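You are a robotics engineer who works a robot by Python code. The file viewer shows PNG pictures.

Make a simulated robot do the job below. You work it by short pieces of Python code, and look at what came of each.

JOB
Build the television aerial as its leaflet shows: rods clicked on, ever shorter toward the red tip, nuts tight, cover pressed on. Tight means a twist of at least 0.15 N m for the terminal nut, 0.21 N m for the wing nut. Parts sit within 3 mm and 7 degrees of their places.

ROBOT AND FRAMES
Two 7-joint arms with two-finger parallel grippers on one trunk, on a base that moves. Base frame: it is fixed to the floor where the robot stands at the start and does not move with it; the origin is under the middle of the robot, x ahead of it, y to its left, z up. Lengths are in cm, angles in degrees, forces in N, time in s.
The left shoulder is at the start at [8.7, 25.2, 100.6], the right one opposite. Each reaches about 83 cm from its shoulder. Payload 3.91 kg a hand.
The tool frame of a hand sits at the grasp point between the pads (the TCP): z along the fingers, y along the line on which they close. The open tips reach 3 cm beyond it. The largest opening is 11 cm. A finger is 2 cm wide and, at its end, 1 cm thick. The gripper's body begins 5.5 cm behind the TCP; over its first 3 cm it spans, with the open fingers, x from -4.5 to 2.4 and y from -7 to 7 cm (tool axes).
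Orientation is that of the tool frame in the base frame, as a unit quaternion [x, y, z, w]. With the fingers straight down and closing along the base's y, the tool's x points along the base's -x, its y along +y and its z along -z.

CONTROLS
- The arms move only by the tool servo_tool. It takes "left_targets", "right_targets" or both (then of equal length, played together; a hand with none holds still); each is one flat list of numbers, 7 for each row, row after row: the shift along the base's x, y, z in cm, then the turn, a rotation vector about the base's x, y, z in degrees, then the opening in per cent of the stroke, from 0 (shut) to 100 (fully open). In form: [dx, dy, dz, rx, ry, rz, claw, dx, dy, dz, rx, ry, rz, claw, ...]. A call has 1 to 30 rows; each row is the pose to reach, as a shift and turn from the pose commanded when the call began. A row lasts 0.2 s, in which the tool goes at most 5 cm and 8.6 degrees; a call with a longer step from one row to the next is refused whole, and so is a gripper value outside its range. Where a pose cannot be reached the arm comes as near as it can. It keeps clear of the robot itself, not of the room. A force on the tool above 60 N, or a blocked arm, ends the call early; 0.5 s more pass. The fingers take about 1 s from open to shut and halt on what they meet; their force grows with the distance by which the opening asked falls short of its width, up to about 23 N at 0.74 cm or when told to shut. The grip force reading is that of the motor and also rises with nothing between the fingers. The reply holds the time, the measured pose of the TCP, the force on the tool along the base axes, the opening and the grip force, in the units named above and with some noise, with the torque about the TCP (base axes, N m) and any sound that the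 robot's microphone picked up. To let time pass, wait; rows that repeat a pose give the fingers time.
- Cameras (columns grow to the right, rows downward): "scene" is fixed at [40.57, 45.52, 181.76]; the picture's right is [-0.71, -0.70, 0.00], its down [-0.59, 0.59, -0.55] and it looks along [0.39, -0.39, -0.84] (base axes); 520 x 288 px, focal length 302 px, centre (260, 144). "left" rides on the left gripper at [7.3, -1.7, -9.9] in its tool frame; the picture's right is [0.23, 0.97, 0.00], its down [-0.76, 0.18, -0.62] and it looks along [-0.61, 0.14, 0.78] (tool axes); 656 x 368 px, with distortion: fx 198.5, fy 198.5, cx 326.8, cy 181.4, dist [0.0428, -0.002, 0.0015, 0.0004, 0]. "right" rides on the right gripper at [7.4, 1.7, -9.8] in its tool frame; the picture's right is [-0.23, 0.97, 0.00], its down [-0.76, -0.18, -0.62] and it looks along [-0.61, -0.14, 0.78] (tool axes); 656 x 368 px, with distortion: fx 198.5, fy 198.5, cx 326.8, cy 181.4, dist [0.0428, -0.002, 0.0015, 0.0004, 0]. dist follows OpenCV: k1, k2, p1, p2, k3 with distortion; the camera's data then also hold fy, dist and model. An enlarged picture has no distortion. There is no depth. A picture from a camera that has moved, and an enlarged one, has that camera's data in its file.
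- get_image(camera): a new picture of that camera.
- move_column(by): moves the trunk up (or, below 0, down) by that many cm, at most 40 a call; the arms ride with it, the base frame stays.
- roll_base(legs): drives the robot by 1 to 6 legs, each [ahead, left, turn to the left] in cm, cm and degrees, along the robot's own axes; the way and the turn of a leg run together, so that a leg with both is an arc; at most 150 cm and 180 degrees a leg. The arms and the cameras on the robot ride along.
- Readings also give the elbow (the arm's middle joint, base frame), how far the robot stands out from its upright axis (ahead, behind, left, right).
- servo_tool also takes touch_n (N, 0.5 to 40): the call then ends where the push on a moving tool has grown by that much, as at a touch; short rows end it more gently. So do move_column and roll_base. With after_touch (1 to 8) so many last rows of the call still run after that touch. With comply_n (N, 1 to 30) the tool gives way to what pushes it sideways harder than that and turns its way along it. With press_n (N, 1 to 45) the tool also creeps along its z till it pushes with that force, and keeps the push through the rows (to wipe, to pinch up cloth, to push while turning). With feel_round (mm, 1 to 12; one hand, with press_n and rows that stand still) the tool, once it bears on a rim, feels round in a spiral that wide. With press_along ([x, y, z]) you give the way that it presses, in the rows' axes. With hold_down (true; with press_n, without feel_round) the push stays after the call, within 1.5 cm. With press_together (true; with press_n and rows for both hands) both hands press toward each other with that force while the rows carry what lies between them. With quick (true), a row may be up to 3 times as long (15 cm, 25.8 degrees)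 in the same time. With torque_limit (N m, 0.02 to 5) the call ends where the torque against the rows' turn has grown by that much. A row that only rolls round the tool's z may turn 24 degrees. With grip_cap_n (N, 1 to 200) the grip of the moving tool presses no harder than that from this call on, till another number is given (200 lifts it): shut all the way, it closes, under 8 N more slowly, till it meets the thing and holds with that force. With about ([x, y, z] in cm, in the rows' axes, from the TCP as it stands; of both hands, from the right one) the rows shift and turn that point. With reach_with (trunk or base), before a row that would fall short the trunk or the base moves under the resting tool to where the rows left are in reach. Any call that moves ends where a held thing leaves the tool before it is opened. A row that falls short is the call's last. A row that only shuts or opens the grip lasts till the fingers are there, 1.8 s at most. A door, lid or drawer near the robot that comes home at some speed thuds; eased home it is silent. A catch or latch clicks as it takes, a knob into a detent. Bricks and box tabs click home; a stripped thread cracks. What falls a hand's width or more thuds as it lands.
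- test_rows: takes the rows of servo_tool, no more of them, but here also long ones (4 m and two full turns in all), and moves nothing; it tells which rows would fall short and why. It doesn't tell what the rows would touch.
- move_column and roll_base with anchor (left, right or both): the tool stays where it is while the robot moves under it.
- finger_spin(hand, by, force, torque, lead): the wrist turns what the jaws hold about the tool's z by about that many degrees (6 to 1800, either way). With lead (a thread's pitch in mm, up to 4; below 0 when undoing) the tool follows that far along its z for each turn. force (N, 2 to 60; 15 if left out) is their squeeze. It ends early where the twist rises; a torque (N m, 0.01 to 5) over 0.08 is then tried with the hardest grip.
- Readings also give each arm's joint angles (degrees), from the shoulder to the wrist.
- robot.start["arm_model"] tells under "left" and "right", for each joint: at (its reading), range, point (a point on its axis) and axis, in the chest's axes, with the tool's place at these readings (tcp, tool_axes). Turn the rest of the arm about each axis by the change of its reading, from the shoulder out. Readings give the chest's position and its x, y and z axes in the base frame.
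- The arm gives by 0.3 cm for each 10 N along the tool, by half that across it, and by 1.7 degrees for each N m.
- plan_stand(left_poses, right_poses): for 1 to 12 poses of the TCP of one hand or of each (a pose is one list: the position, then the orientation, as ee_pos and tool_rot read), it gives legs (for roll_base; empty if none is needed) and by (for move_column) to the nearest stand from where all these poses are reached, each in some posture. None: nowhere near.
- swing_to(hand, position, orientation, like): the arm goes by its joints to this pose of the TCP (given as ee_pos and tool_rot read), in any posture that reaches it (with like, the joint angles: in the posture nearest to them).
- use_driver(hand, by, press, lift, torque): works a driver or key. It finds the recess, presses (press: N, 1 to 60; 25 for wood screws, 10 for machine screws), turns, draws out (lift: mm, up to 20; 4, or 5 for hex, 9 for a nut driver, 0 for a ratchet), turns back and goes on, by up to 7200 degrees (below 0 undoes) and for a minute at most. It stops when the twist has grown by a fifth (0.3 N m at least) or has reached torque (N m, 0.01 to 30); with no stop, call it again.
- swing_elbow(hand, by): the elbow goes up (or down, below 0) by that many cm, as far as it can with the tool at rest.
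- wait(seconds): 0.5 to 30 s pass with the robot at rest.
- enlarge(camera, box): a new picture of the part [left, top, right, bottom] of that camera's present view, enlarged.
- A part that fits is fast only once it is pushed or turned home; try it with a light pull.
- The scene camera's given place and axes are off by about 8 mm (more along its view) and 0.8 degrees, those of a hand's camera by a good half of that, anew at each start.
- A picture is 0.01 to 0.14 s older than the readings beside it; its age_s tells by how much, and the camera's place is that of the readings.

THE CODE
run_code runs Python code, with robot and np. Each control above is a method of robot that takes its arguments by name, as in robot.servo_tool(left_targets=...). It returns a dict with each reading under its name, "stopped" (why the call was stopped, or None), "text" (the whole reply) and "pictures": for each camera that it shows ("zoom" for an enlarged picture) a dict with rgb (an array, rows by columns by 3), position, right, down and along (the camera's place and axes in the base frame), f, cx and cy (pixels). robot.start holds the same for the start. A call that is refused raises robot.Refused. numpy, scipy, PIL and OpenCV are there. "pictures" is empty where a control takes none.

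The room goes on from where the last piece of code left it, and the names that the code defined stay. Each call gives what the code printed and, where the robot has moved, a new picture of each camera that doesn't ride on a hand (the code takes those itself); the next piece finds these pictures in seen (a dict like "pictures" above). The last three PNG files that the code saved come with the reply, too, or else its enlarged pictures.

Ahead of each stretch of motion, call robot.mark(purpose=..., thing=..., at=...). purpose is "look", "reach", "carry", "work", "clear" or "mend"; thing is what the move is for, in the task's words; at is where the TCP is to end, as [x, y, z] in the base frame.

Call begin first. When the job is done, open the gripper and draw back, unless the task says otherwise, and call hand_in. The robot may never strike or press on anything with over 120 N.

Request:
begin()

```text
The code runs in /workdir/runs/start0.
time_s: 0.0
left_ee_pos: [42.64, 7.5, 114.02]
left_tool_rot: [0.0, 1.0, 0.0, 0.001]
left_ft_force: [0.7, 0.4, 0.5]
left_moment: [-0.02, 0.0, -0.02]
left_width: 10.96
left_grip_force: 0.1
left_joint angles: [157.9, 19.9, -74.0, 88.1, -57.1, 115.2, -99.8]
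left_elbow: [35.4, 33.95, 118.93]
right_ee_pos: [42.87, -25.48, 112.67]
right_tool_rot: [0.002, 1.0, 0.0, 0.0]
right_ft_force: [-0.7, 0.0, -0.2]
right_moment: [-0.05, 0.0, 0.0]
right_width: 10.99
right_grip_force: 0.1
right_joint angles: [167.1, 47.4, -89.1, 98.8, -54.8, 115.2, -120.1]
right_elbow: [27.06, -47.87, 116.86]
trunk travel left (down, up): [-26.5, 24.9]
robot x, y, heading: [-0.1, 0.4, 0.0]
stands out: [47.9, 32.0, 41.1, 54.5]
chest position: [6.99, -0.04, 101.72]
chest axes: [[0.8148, 0.0, -0.5797], [0.0, 1.0, 0.0], [0.5797, 0.0, 0.8148]]
at 0 s; pictures: scene
```

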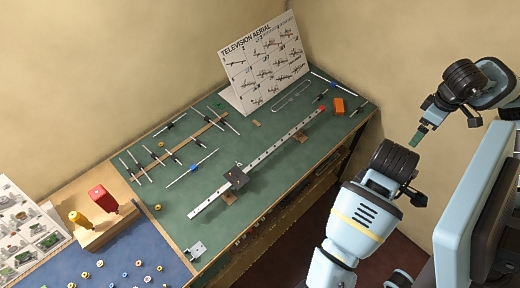

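```python
import json
print({k:(v if k not in('pictures','text') else '...') for k,v in robot.start.items()})
from PIL import Image
def save(p,name): Image.fromarray(np.asarray(p['rgb']).astype(np.uint8)).save(name)
for i,b in enumerate([[210,5,320,120],[110,90,260,210],[230,60,380,170]]):
    r=robot.enlarge(camera='scene',box=b)
    p=r['pictures']['zoom']; print(p['rgb'].shape,{k:v for k,v in p.items() if k!='rgb'})
    save(p,f'z{i}.png')
```

```text
{'stopped': None, 'text': '...', 'time_s': 0.0, 'left_ee_pos': [42.64, 7.5, 114.02], 'left_tool_rot': [0.0, 1.0, 0.0, 0.001], 'left_ft_force': [0.7, 0.4, 0.5], 'left_moment': [-0.02, 0.0, -0.02], 'left_width': 10.96, 'left_grip_force': 0.1, 'left_joint angles': [157.9, 19.9, -74.0, 88.1, -57.1, 115.2, -99.8], 'left_elbow': [35.4, 33.95, 118.93], 'right_ee_pos': [42.87, -25.48, 112.67], 'right_tool_rot': [0.002, 1.0, 0.0, 0.0], 'right_ft_force': [-0.7, 0.0, -0.2], 'right_moment': [-0.05, 0.0, 0.0], 'right_width': 10.99, 'right_grip_force': 0.1, 'right_joint angles': [167.1, 47.4, -89.1, 98.8, -54.8, 115.2, -120.1], 'right_elbow': [27.06, -47.87, 116.86], 'trunk travel left (down, up)': [-26.5, 24.9], 'robot x, y, heading': [-0.1, 0.4, 0.0], 'stands out': [47.9, 32.0, 41.1, 54.5], 'chest position': [6.99, -0.04, 101.72], 'chest axes': [[0.8148, 0.0, -0.5797], [0.0, 1.0, 0.0], [0.5797, 0.0, 0.8148]], 'pictures': '...', 'arm_model': {'left': {'at': [157.9, 19.94, -73.97, 88.11, -57.15, 115.16, -99.8], 'range': [[-66.0, 170.0], [-23.0, 147.0], [-147.0, 147.0], [2.0, 144.0], [-164.0, 164.0], [-115.0, 115.0], [-172.0, 172.0]], 'point': [[2.0, 18.2, 0.0], [2.0, 25.2, 0.0], [5.53, 28.61, 8.7], [13.37, 33.84, 30.21], [13.26, 26.19, 37.07], [10.74, 7.56, 46.18], [13.93, 7.56, 41.69]], 'axis': [[0.0, -1.0, 0.0], [-0.9265, 0.0, 0.3762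], [-0.3537, -0.3411, -0.871], [0.9259, -0.2595, -0.2744], [0.1207, 0.8918, -0.4361], [0.8029, 0.1706, 0.5711], [-0.5797, 0.0001, 0.8149]], 'slides': [False, False, False, False, False, False, False], 'tcp': [21.75, 7.55, 30.69], 'tool_axes': [[-0.8149, -0.0004, -0.5797], [-0.0002, 1.0, -0.0003], [0.5797, -0.0001, -0.8149]]}, 'right': {'at': [167.07, 47.4, -89.11, 98.83, -54.78, 115.16, -120.14], 'range': [[-66.0, 170.0], [-23.0, 147.0], [-147.0, 147.0], [2.0, 144.0], [-164.0, 164.0], [-115.0, 115.0], [-172.0, 172.0]], 'point': [[2.0, -18.2, 0.0], [2.0, -25.2, 0.0], [3.51, -32.55, 6.59], [7.49, -47.67, 24.12], [9.23, -41.85, 32.41], [11.83, -25.52, 45.17], [15.02, -25.52, 40.69]], 'axis': [[0.0, -1.0, 0.0], [0.9746, 0.0, -0.2238], [0.1515, -0.7361, 0.6597], [-0.9771, -0.0106, 0.2126], [0.1245, 0.7818, 0.611], [-0.7045, 0.5032, -0.5004], [0.5794, 0.0008, -0.815]], 'slides': [False, False, False, False, False, False, False], 'tcp': [22.84, -25.5, 29.69], 'tool_axes': [[-0.815, 0.0012, -0.5794], [0.0006, 1.0, 0.0014], [0.5794, 0.0008, -0.815]]}}}
(288, 520, 3) {'position': array([ 40.57,  45.52, 181.76]), 'right': array([-0.71  , -0.7042,  0.    ]), 'down': array([-0.5894,  0.5943, -0.5471]), 'along': array([ 0.3853, -0.3885, -0.8371]), 'f': 756.9, 'cx': 247.5, 'cy': 348.1, 'age_s': 0.019}
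(288, 520, 3) {'position': array([ 40.57,  45.52, 181.76]), 'right': array([-0.71  , -0.7042,  0.    ]), 'down': array([-0.5894,  0.5943, -0.5471]), 'along': array([ 0.3853, -0.3885, -0.8371]), 'f': 725.4, 'cx': 440.0, 'cy': 129.6, 'age_s': 0.019}
(288, 520, 3) {'position': array([ 40.57,  45.52, 181.76]), 'right': array([-0.71  , -0.7042,  0.    ]), 'down': array([-0.5894,  0.5943, -0.5471]), 'along': array([ 0.3853, -0.3885, -0.8371]), 'f': 791.3, 'cx': 142.2, 'cy': 219.9, 'age_s': 0.019}
at 0 s; pictures: z0.png, z1.png, z2.png
```

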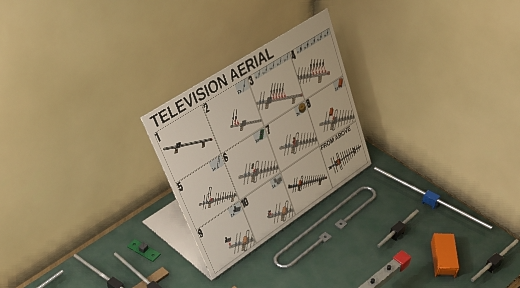

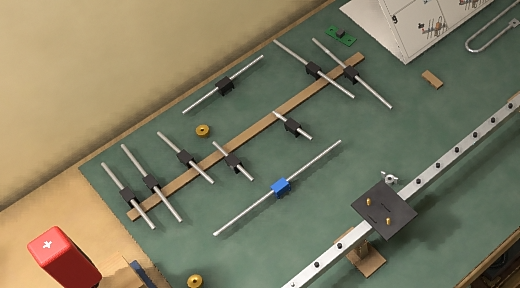

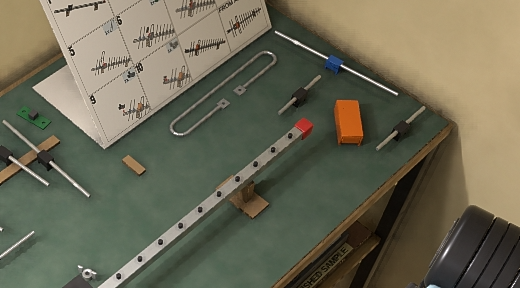

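```python
for i,b in enumerate([[220,25,307,73],[225,50,312,98],[228,72,315,120]]):
    r=robot.enlarge(camera='scene',box=b)
    p=r['pictures']['zoom']; print(p['rgb'].shape,{k:v for k,v in p.items() if k!='rgb'})
    im=Image.fromarray(p['rgb']).resize((1560,864),Image.LANCZOS); im.save(f'z{i}.png')
```

```text
(288, 520, 3) {'position': array([ 40.57,  45.52, 181.76]), 'right': array([-0.71  , -0.7042,  0.    ]), 'down': array([-0.5894,  0.5943, -0.5471]), 'along': array([ 0.3853, -0.3885, -0.8371]), 'f': 1806.4, 'cx': 239.1, 'cy': 711.8, 'age_s': 0.019}
(288, 520, 3) {'position': array([ 40.57,  45.52, 181.76]), 'right': array([-0.71  , -0.7042,  0.    ]), 'down': array([-0.5894,  0.5943, -0.5471]), 'along': array([ 0.3853, -0.3885, -0.8371]), 'f': 1806.4, 'cx': 209.2, 'cy': 562.4, 'age_s': 0.019}
(288, 520, 3) {'position': array([ 40.57,  45.52, 181.76]), 'right': array([-0.71  , -0.7042,  0.    ]), 'down': array([-0.5894,  0.5943, -0.5471]), 'along': array([ 0.3853, -0.3885, -0.8371]), 'f': 1806.4, 'cx': 191.3, 'cy': 430.9, 'age_s': 0.019}
at 0 s; pictures: z0.png, z1.png, z2.png
```

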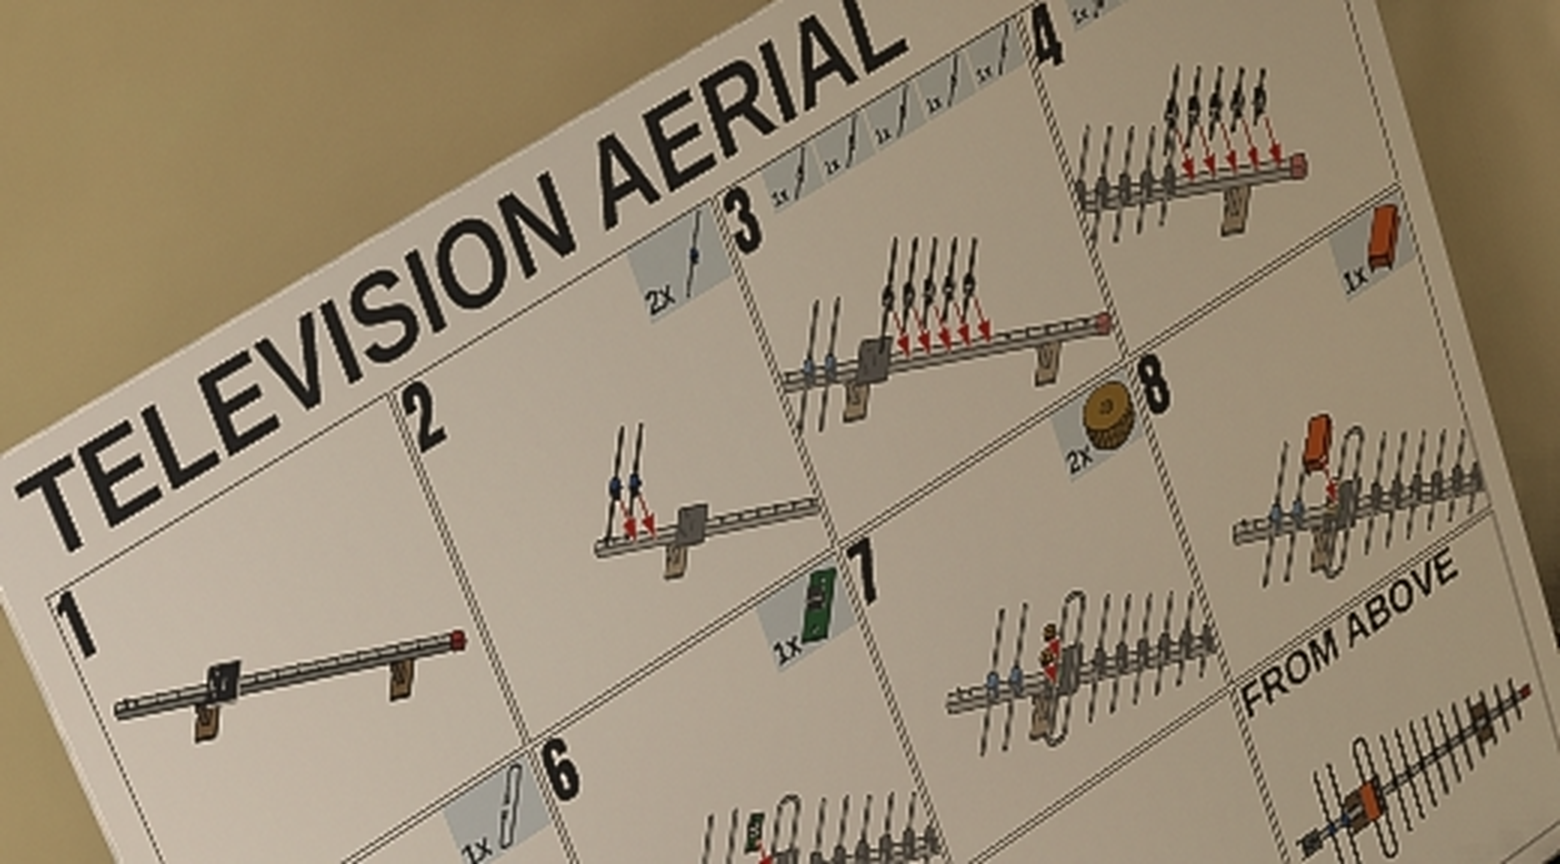

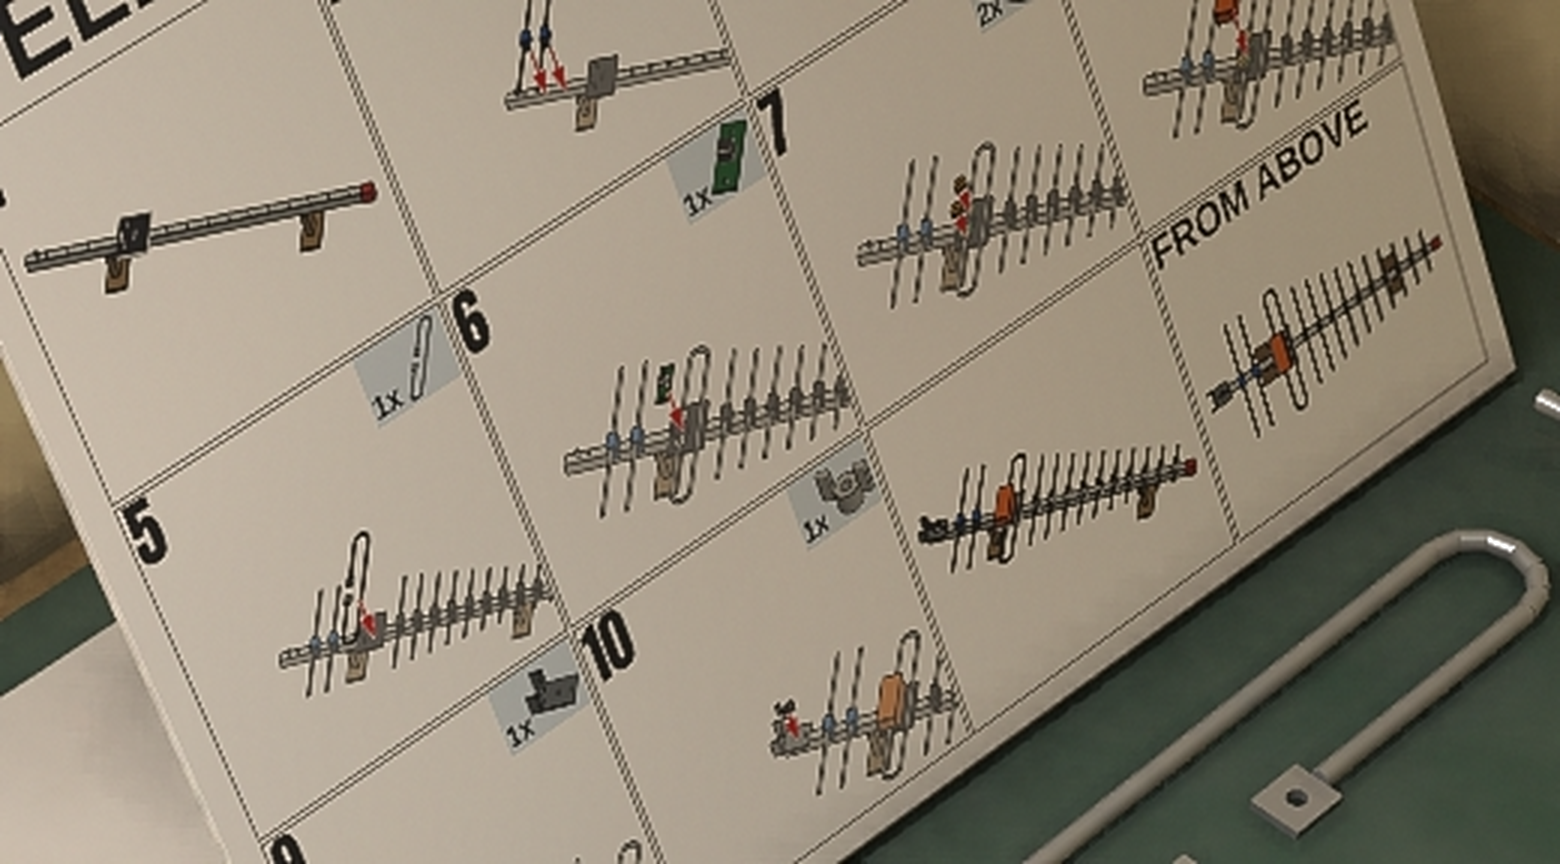

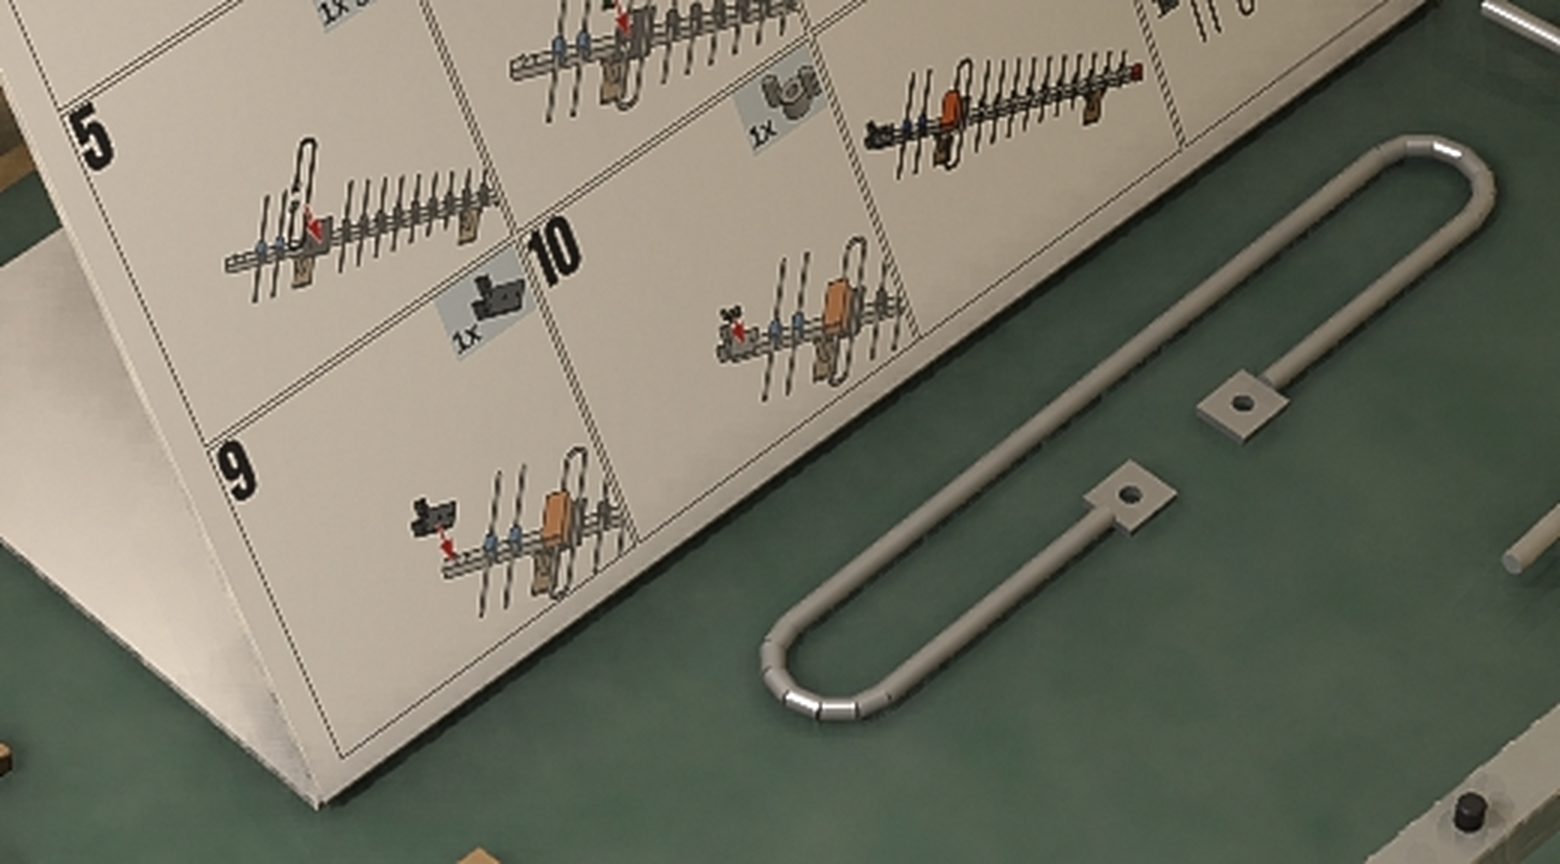

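```python
for c in ['left','right']:
    r=robot.get_image(camera=c)
    p=r['pictures'][c]; print({k:v for k,v in p.items() if k!='rgb'})
    Image.fromarray(p['rgb']).resize((1312,736),Image.LANCZOS).save(f'{c}.png')
r=robot.get_image(camera='scene');p=r['pictures']['scene']
Image.fromarray(p['rgb']).resize((1560,864),Image.LANCZOS).save('scene.png')
```

```text
{'position': array([ 35.38,   5.81, 123.95]), 'right': array([-2.273e-01,  9.739e-01,  3.000e-04]), 'down': array([0.7613, 0.1775, 0.6237]), 'along': array([ 0.6073,  0.1419, -0.7816]), 'f': 198.5, 'cx': 326.8, 'cy': 181.4, 'fy': 198.5, 'dist': array([ 0.0428, -0.002 ,  0.0015,  0.0004,  0.    ]), 'model': 'radial', 'age_s': 0.043}
{'position': array([ 35.63, -23.79, 122.5 ]), 'right': array([2.283e-01, 9.736e-01, 7.000e-04]), 'down': array([ 0.7619, -0.1791,  0.6224]), 'along': array([ 0.6061, -0.1416, -0.7827]), 'f': 198.5, 'cx': 326.8, 'cy': 181.4, 'fy': 198.5, 'dist': array([ 0.0428, -0.002 ,  0.0015,  0.0004,  0.    ]), 'model': 'radial', 'age_s': 0.045}
at 0 s; pictures: left.png, right.png, scene.png
```

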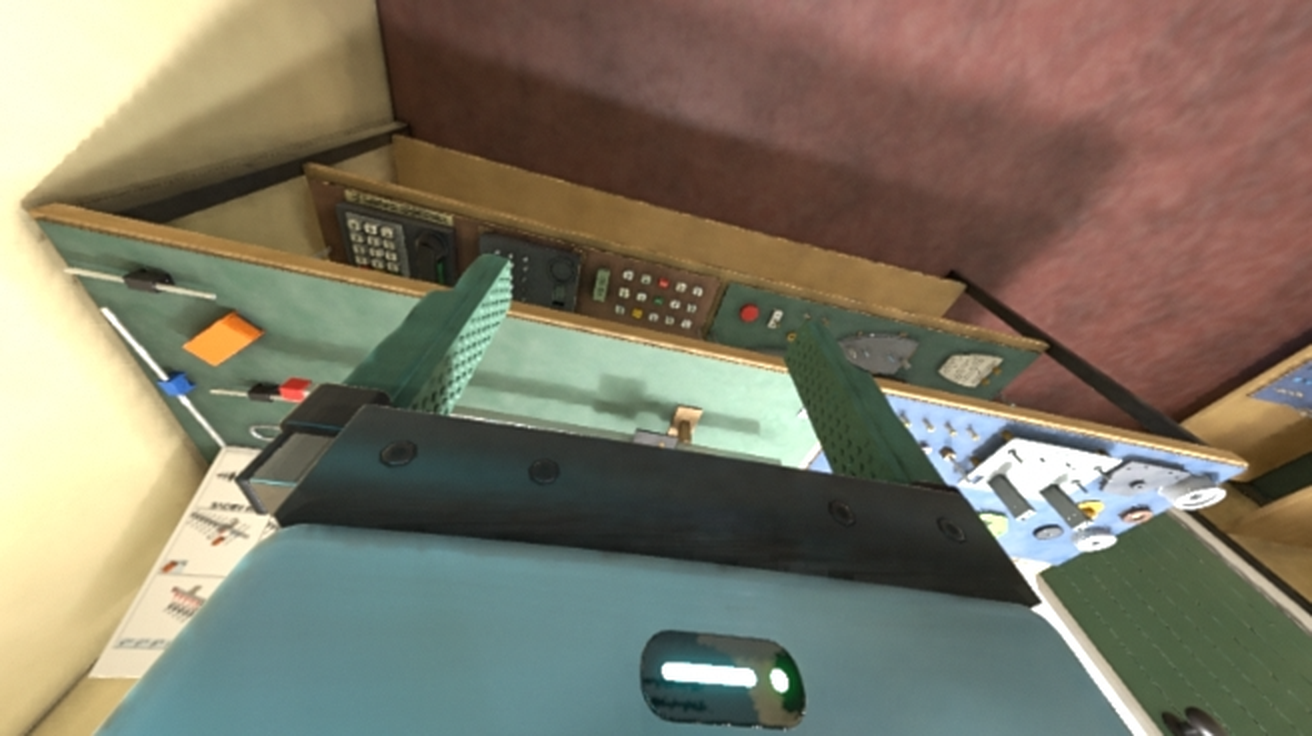

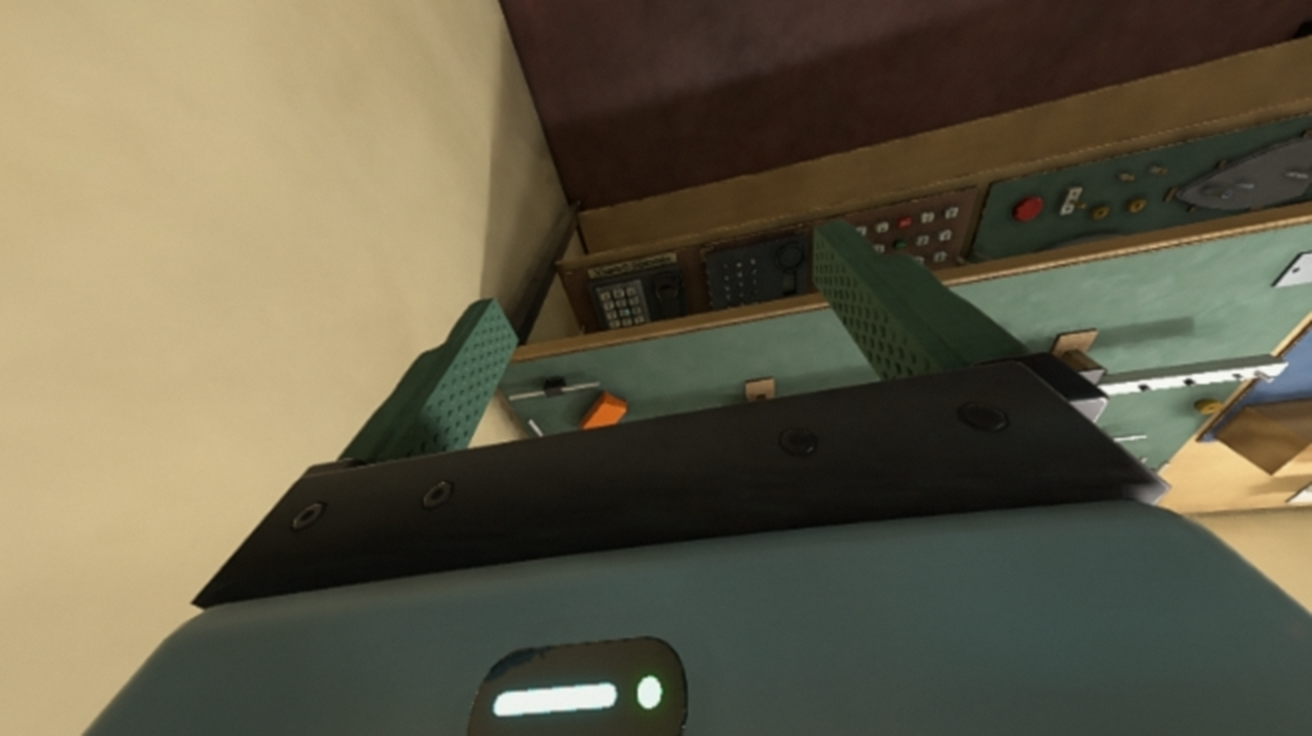

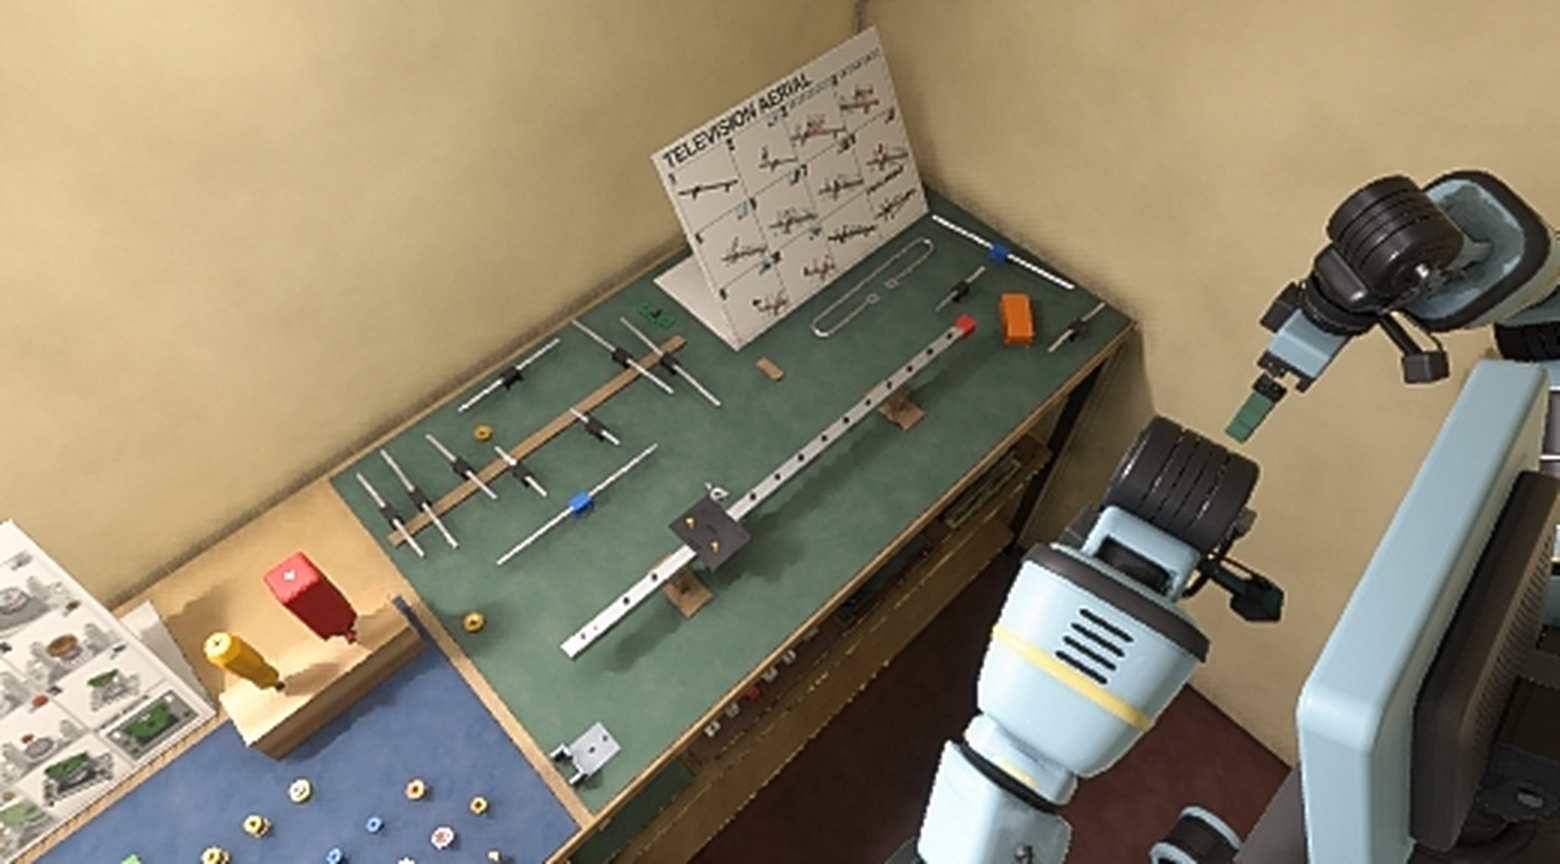

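```python
import cv2, time
from scipy.spatial.transform import Rotation as Rot
def ray(p,u,v):
    if 'dist' in p and p.get('dist') is not None:
        K=np.array([[p['f'],0,p['cx']],[0,p.get('fy',p['f']),p['cy']],[0,0,1]])
        x,y=cv2.undistortPointsIter(np.array([[[u,v]]],float),K,np.array(p['dist']),None,None,(3,50,1e-9))[0,0]
    else:
        x,y=(u-p['cx'])/p['f'],(v-p['cy'])/p['f']
    d=x*np.array(p['right'])+y*np.array(p['down'])+np.array(p['along'])
    return np.array(p['position'],float),d/np.linalg.norm(d)
def onz(p,u,v,z):
    o,d=ray(p,u,v); return o+d*(z-o[2])/d[2]
def proj(p,P):
    P=np.asarray(P,float); q=P-np.array(p['position'])
    M=np.linalg.inv(np.array([p['right'],p['down'],p['along']]).T)
    c=q@M.T
    x=c[...,0]/c[...,2]; y=c[...,1]/c[...,2]
    if 'dist' in p and p.get('dist') is not None:
        k1,k2,p1,p2,k3=p['dist']; r2=x*x+y*y; s=1+k1*r2+k2*r2*r2+k3*r2**3
        x,y=x*s+2*p1*x*y+p2*(r2+2*x*x), y*s+p1*(r2+2*y*y)+2*p2*x*y
    return np.stack([p['cx']+p['f']*x,p['cy']+p.get('fy',p['f'])*y],-1)
def tri(*obs):
    A=np.zeros((3,3));b=np.zeros(3);R=[]
    for p,u,v in obs:
        o,d=ray(p,u,v);M=np.eye(3)-np.outer(d,d);A+=M;b+=M@o;R.append((o,M))
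    X=np.linalg.solve(A,b); return X,[round(float(np.linalg.norm(M@(X-o))),3) for o,M in R]
def zoom(cam,box):
    return robot.enlarge(camera=cam,box=[float(b) for b in box])['pictures']['zoom']
def mosaic(cam='scene',region=(100,0,400,288),S=6):
    base=robot.get_image(camera=cam)['pictures'][cam]
    H,W=base['rgb'].shape[:2]
    w,h=W/S,H/S
    x0,y0,x1,y1=region
    out=np.zeros((int((y1-y0)*S),int((x1-x0)*S),3),np.uint8)
    f=base['f']*S; cx=(base['cx']-x0)*S; cy=(base['cy']-y0)*S
    y=y0
    while y<y1:
        x=x0
        while x<x1:
            xx=min(x,W-w); yy=min(y,H-h)
            z=zoom(cam,[xx,yy,xx+w,yy+h])
            s=f/z['f']
            M=np.array([[s,0,cx-z['cx']*s],[0,s,cy-z['cy']*s]])
            im=cv2.warpAffine(z['rgb'],M,out.shape[1::-1],flags=cv2.INTER_CUBIC)
            m=np.zeros(z['rgb'].shape[:2],np.uint8);m[2:-2,2:-2]=255
            m=cv2.warpAffine(m,M,out.shape[1::-1],flags=cv2.INTER_NEAREST)
            out[m>0]=im[m>0]
            x+=w-2
        y+=h-2
    return dict(rgb=out,position=base['position'],right=base['right'],down=base['down'],along=base['along'],f=f,cx=cx,cy=cy)
t=time.time()
M0=mosaic('scene',(100,50,390,280)); print(time.time()-t, M0['rgb'].shape)
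save(M0,'m0.png')
np.set_printoptions(precision=2,suppress=True)
```

```text
17.71327781677246 (1380, 1740, 3)
at 0 s; pictures: m0.png
```

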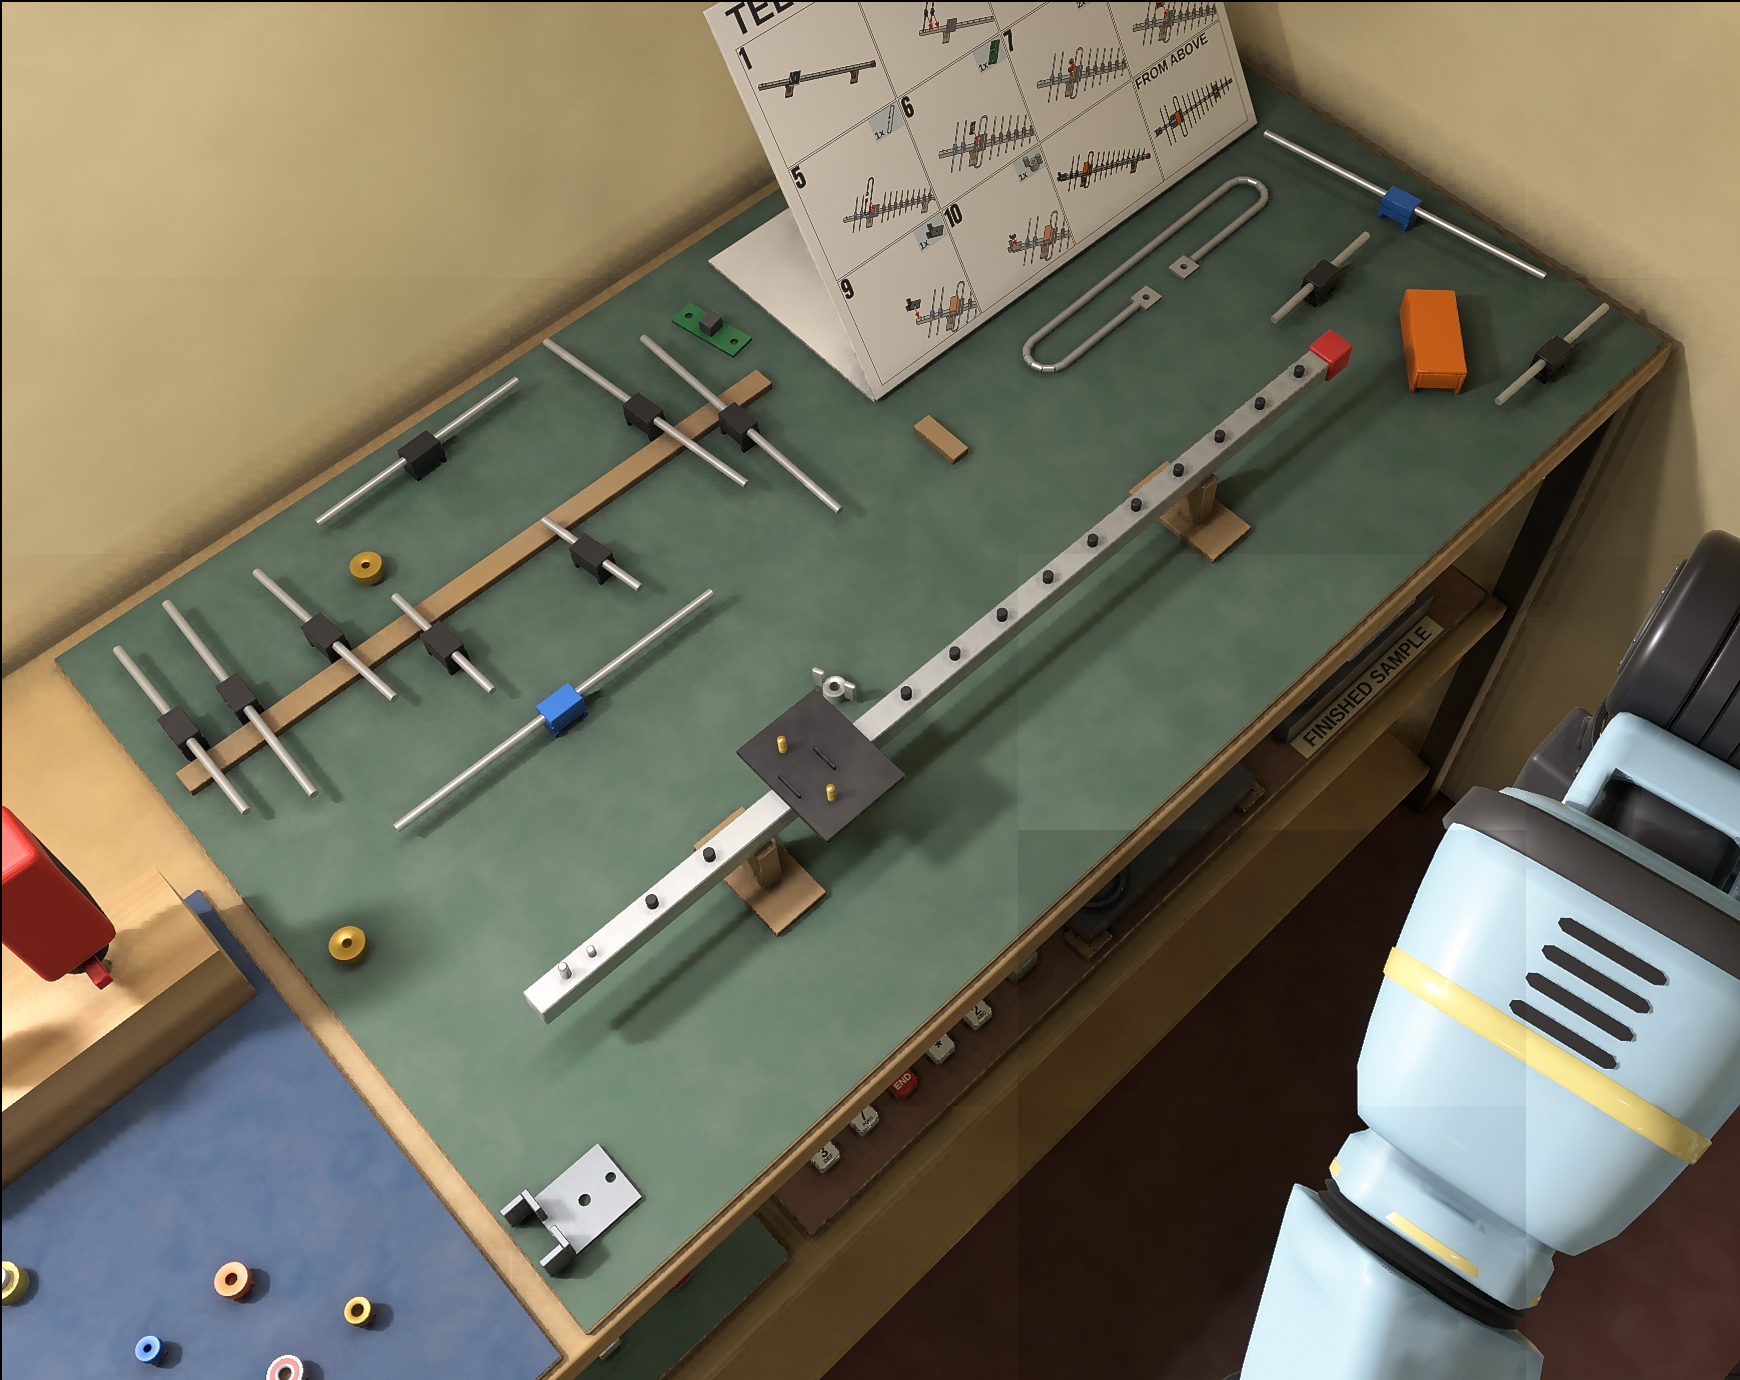

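```python
ZL=zoom('left',[0,80,200,230]); ZL2=zoom('left',[280,160,440,250]); ZR=zoom('right',[230,150,410,240]); ZR2=zoom('right',[500,110,656,240])
def big(p,name,s=2):
    Image.fromarray(p['rgb']).resize((p['rgb'].shape[1]*s,p['rgb'].shape[0]*s),Image.LANCZOS).save(name)
big(ZL,'a.png');big(ZL2,'b.png');big(ZR,'c.png')
```

```text
at 0 s; pictures: a.png, b.png, c.png
```

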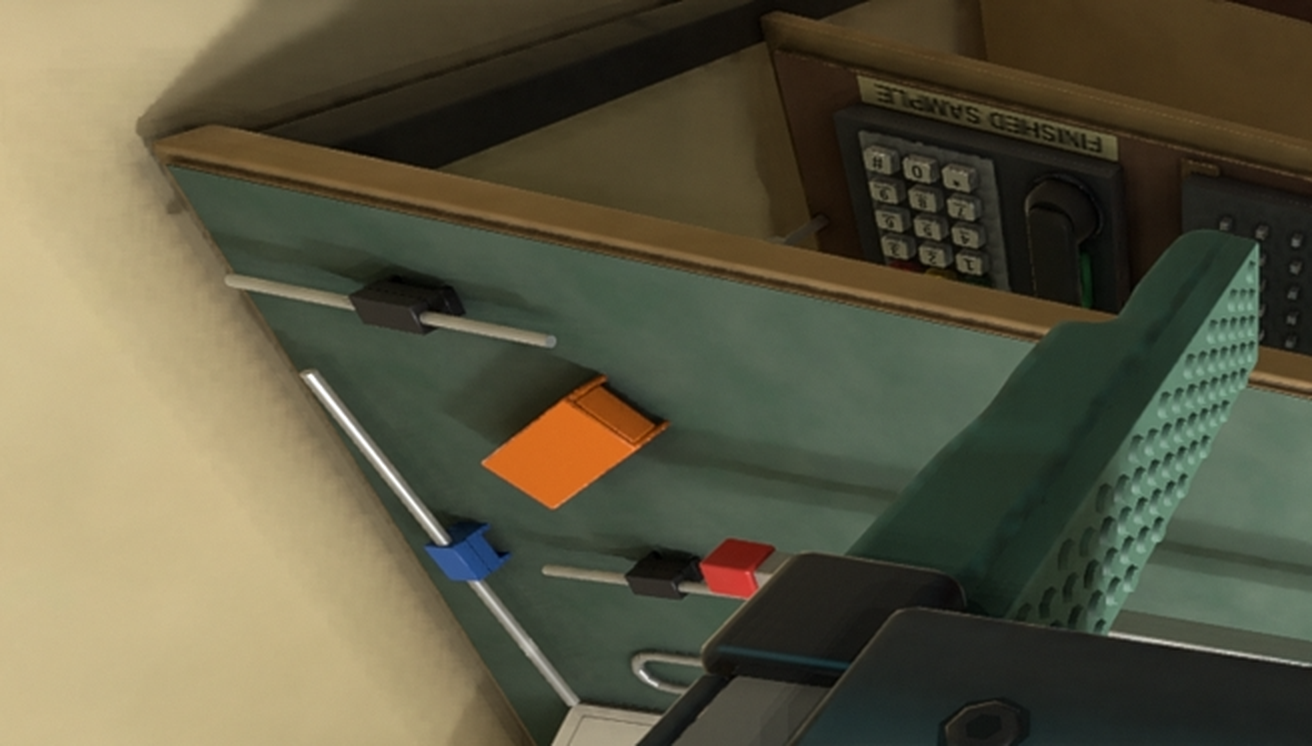

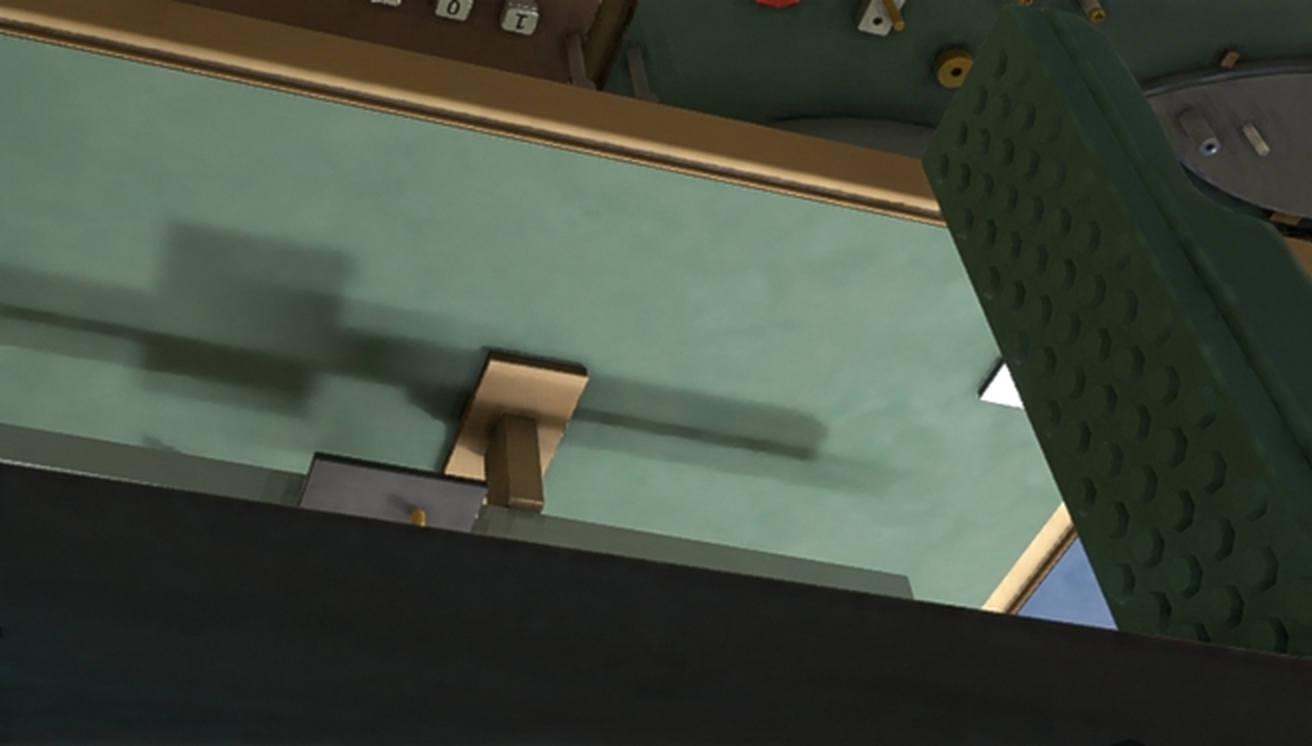

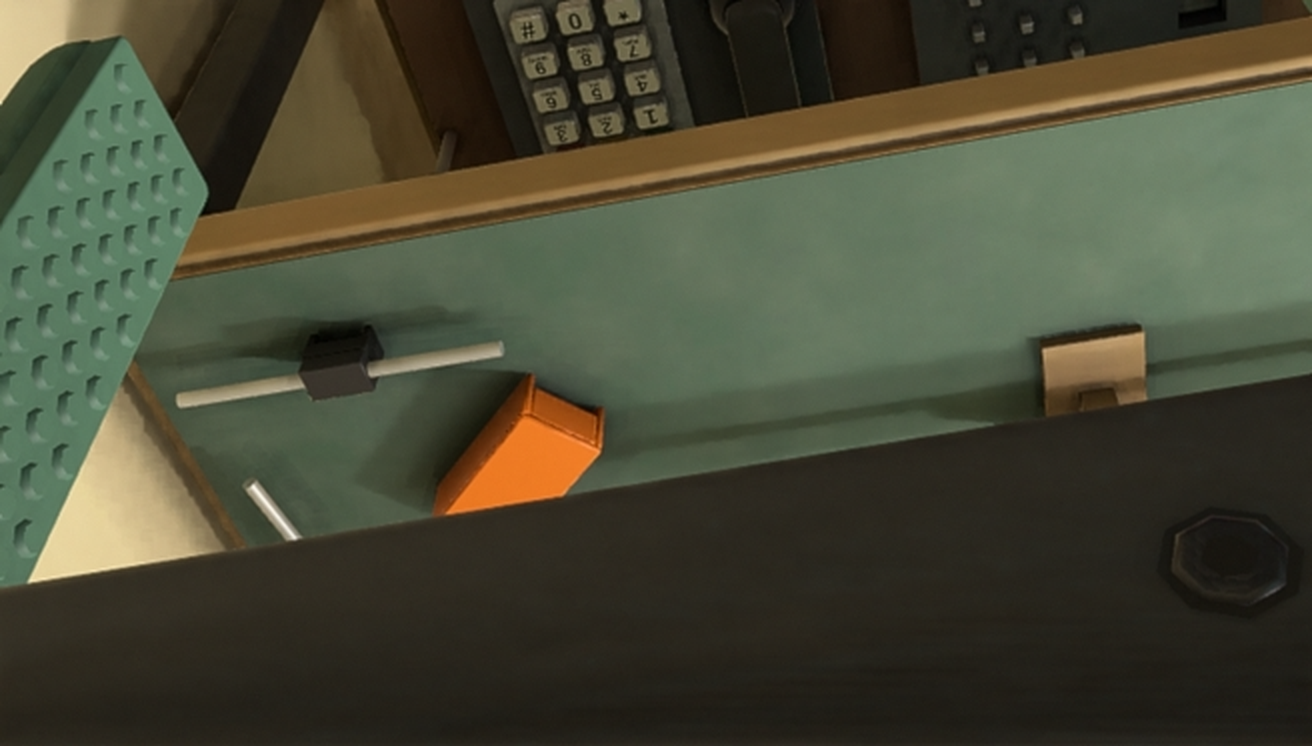

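```python
h=lambda p,u,v:(p,(u+.5)/2-.5,(v+.5)/2-.5)
print('rod end',tri((M0,1499,402),h(ZL,552,341),h(ZR,502,348)))
print('rod end2',tri((M0,1607,306),h(ZL,227,281),h(ZR,178,400)))
print('blue end',tri((M0,1545,275),h(ZL,307,373),h(ZR,250,484)))
print('cover foot',tri((M0,1461,392),h(ZL,603,376),h(ZR,531,373)))
print('cover foot2',tri((M0,1411,392),h(ZL,667,424),h(ZR,603,408)))
print('foot corner',tri((M0,1213,556),h(ZR,1143,331)))
print('foot corner',tri((M0,1250,526),h(ZR,1042,347)))
print('foot1 corner',tri((M0,778,932),h(ZL2,587,376)))
print('foot1 corner',tri((M0,825,891),h(ZL2,490,359)))
print('plate corner',tri((M0,905,774),h(ZL2,314,459)))
print('plate corner',tri((M0,827,838),h(ZL2,486,487)))
print('mat corner',tri((M0,1663,342),h(ZL,171,166)))
print('stud',tri((M0,830,786),h(ZL2,418,517)))
```

```text
rod end (array([ 70.46, -39.47,  79.97]), [0.843, 0.797, 0.55])
rod end2 (array([ 69.92, -52.44,  80.36]), [0.949, 0.879, 0.757])
blue end (array([ 74.94, -51.69,  80.35]), [0.895, 0.789, 0.706])
cover foot (array([ 73.37, -39.37,  78.47]), [0.739, 0.831, 0.542])
cover foot2 (array([ 75.99, -37.07,  78.37]), [0.851, 0.842, 0.535])
foot corner (array([ 76.56, -15.35,  78.19]), [0.175, 0.175])
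foot corner (array([ 76.52, -19.27,  78.01]), [0.296, 0.296])
foot1 corner (array([77.4 , 23.85, 79.13]), [0.453, 0.453])
foot1 corner (array([77.36, 20.02, 79.09]), [0.5, 0.5])
plate corner (array([76.94, 13.34, 85.89]), [0.474, 0.474])
plate corner (array([77.22, 19.42, 85.75]), [0.392, 0.392])
mat corner (array([ 64.1 , -49.7 ,  82.05]), [0.132, 0.132])
stud (array([79.25, 17.29, 86.01]), [0.166, 0.166])
at 0 s; pictures: none, as the robot has not moved
```

```python
def ortho(p,z,xr,yr,ppc=12,grid=5,name=None):
    # picture: up = +x, left = +y
    xs=np.arange(xr[1],xr[0],-1/ppc); ys=np.arange(yr[1],yr[0],-1/ppc)
    Y,X=np.meshgrid(ys,xs); P=np.stack([X,Y,np.full_like(X,z)],-1)
    uv=proj(p,P).astype(np.float32)
    im=cv2.remap(np.ascontiguousarray(p['rgb']),uv[...,0],uv[...,1],cv2.INTER_CUBIC)
    if grid:
        ov=im.copy()
        for x in np.arange(np.ceil(xr[0]/grid)*grid,xr[1],grid):
            r=int(round((xr[1]-x)*ppc)); cv2.line(ov,(0,r),(im.shape[1],r),(255,255,0),1); cv2.putText(im,f'{x:g}',(2,r-2),0,0.4,(255,255,255),1); cv2.putText(ov,f'{x:g}',(2,r-2),0,0.4,(255,255,255),1)
        for y in np.arange(np.ceil(yr[0]/grid)*grid,yr[1],grid):
            c=int(round((yr[1]-y)*ppc)); cv2.line(ov,(c,0),(c,im.shape[0]),(255,255,0),1); cv2.putText(im,f'{y:g}',(c+2,12),0,0.4,(255,255,255),1); cv2.putText(ov,f'{y:g}',(c+2,12),0,0.4,(255,255,255),1)
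        im=cv2.addWeighted(im,0.75,ov,0.25,0)
    if name: Image.fromarray(im).save(name)
    return im
ortho(M0,78,(58,125),(-62,62),14,5,'o.png')
rods={'A':((118,650),(246,810)),'B':((166,603),(314,794)),'C':((257,571),(394,697)),'D':((396,596),(492,690)),'E':((544,520),(639,587)),'F':((318,521),(517,380)),'G':((546,342),(745,483)),'H':((643,338),(839,510)),'I':((1274,320),(1368,234)),'J':((1499,402),(1607,306)),'b1':((396,827),(711,592)),'b2':((1266,132),(1545,275))}
for k,(a,b) in rods.items():
    A=onz(M0,*a,80);B=onz(M0,*b,80);d=B-A
    print(k,(A+B)/2,round(np.linalg.norm(d),2),round(np.degrees(np.arctan2(d[1],d[0])),1))
pegs=[(563,966),(591,948),(652,899),(709,852),(906,691),(955,651),(1002,612),(1048,575),(1093,538),(1136,503),(1178,468),(1219,434),(1260,401),(1299,369)]
for q in pegs: print(onz(M0,*q,86))
```

```text
A [113.73  41.85  80.  ] 15.7 178.1
B [113.17  37.99  80.  ] 18.72 176.7
C [113.18  31.4   80.  ] 14.45 -176.9
D [107.04  26.35  80.  ] 10.25 -179.3
E [105.66  15.16  80.  ] 8.84 -172.9
F [121.01  18.04  80.  ] 17.11 -89.3
G [112.55   4.91  80.  ] 19.87 -174.8
H [107.05   0.79  80.  ] 21.33 178.9
I [ 86.3  -39.02  80.  ] 11.7 -88.1
J [ 69.68 -45.04  80.  ] 13.05 -91.6
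b1 [97.98 23.89 80.  ] 24.78 -91.9
b2 [ 86.77 -49.4   80.  ] 24.67 -173.1
[81.54 35.27 86.  ]
[81.26 33.53 86.  ]
[81.09 29.28 86.  ]
[80.98 25.14 86.  ]
[80.51  9.87 86.  ]
[80.39  5.81 86.  ]
[80.29  1.77 86.  ]
[80.14 -2.23 86.  ]
[80.03 -6.29 86.  ]
[ 79.9  -10.26  86.  ]
[ 79.81 -14.28  86.  ]
[ 79.71 -18.29  86.  ]
[ 79.56 -22.35  86.  ]
[ 79.44 -26.35  86.  ]
at 0 s; pictures: o.png
```

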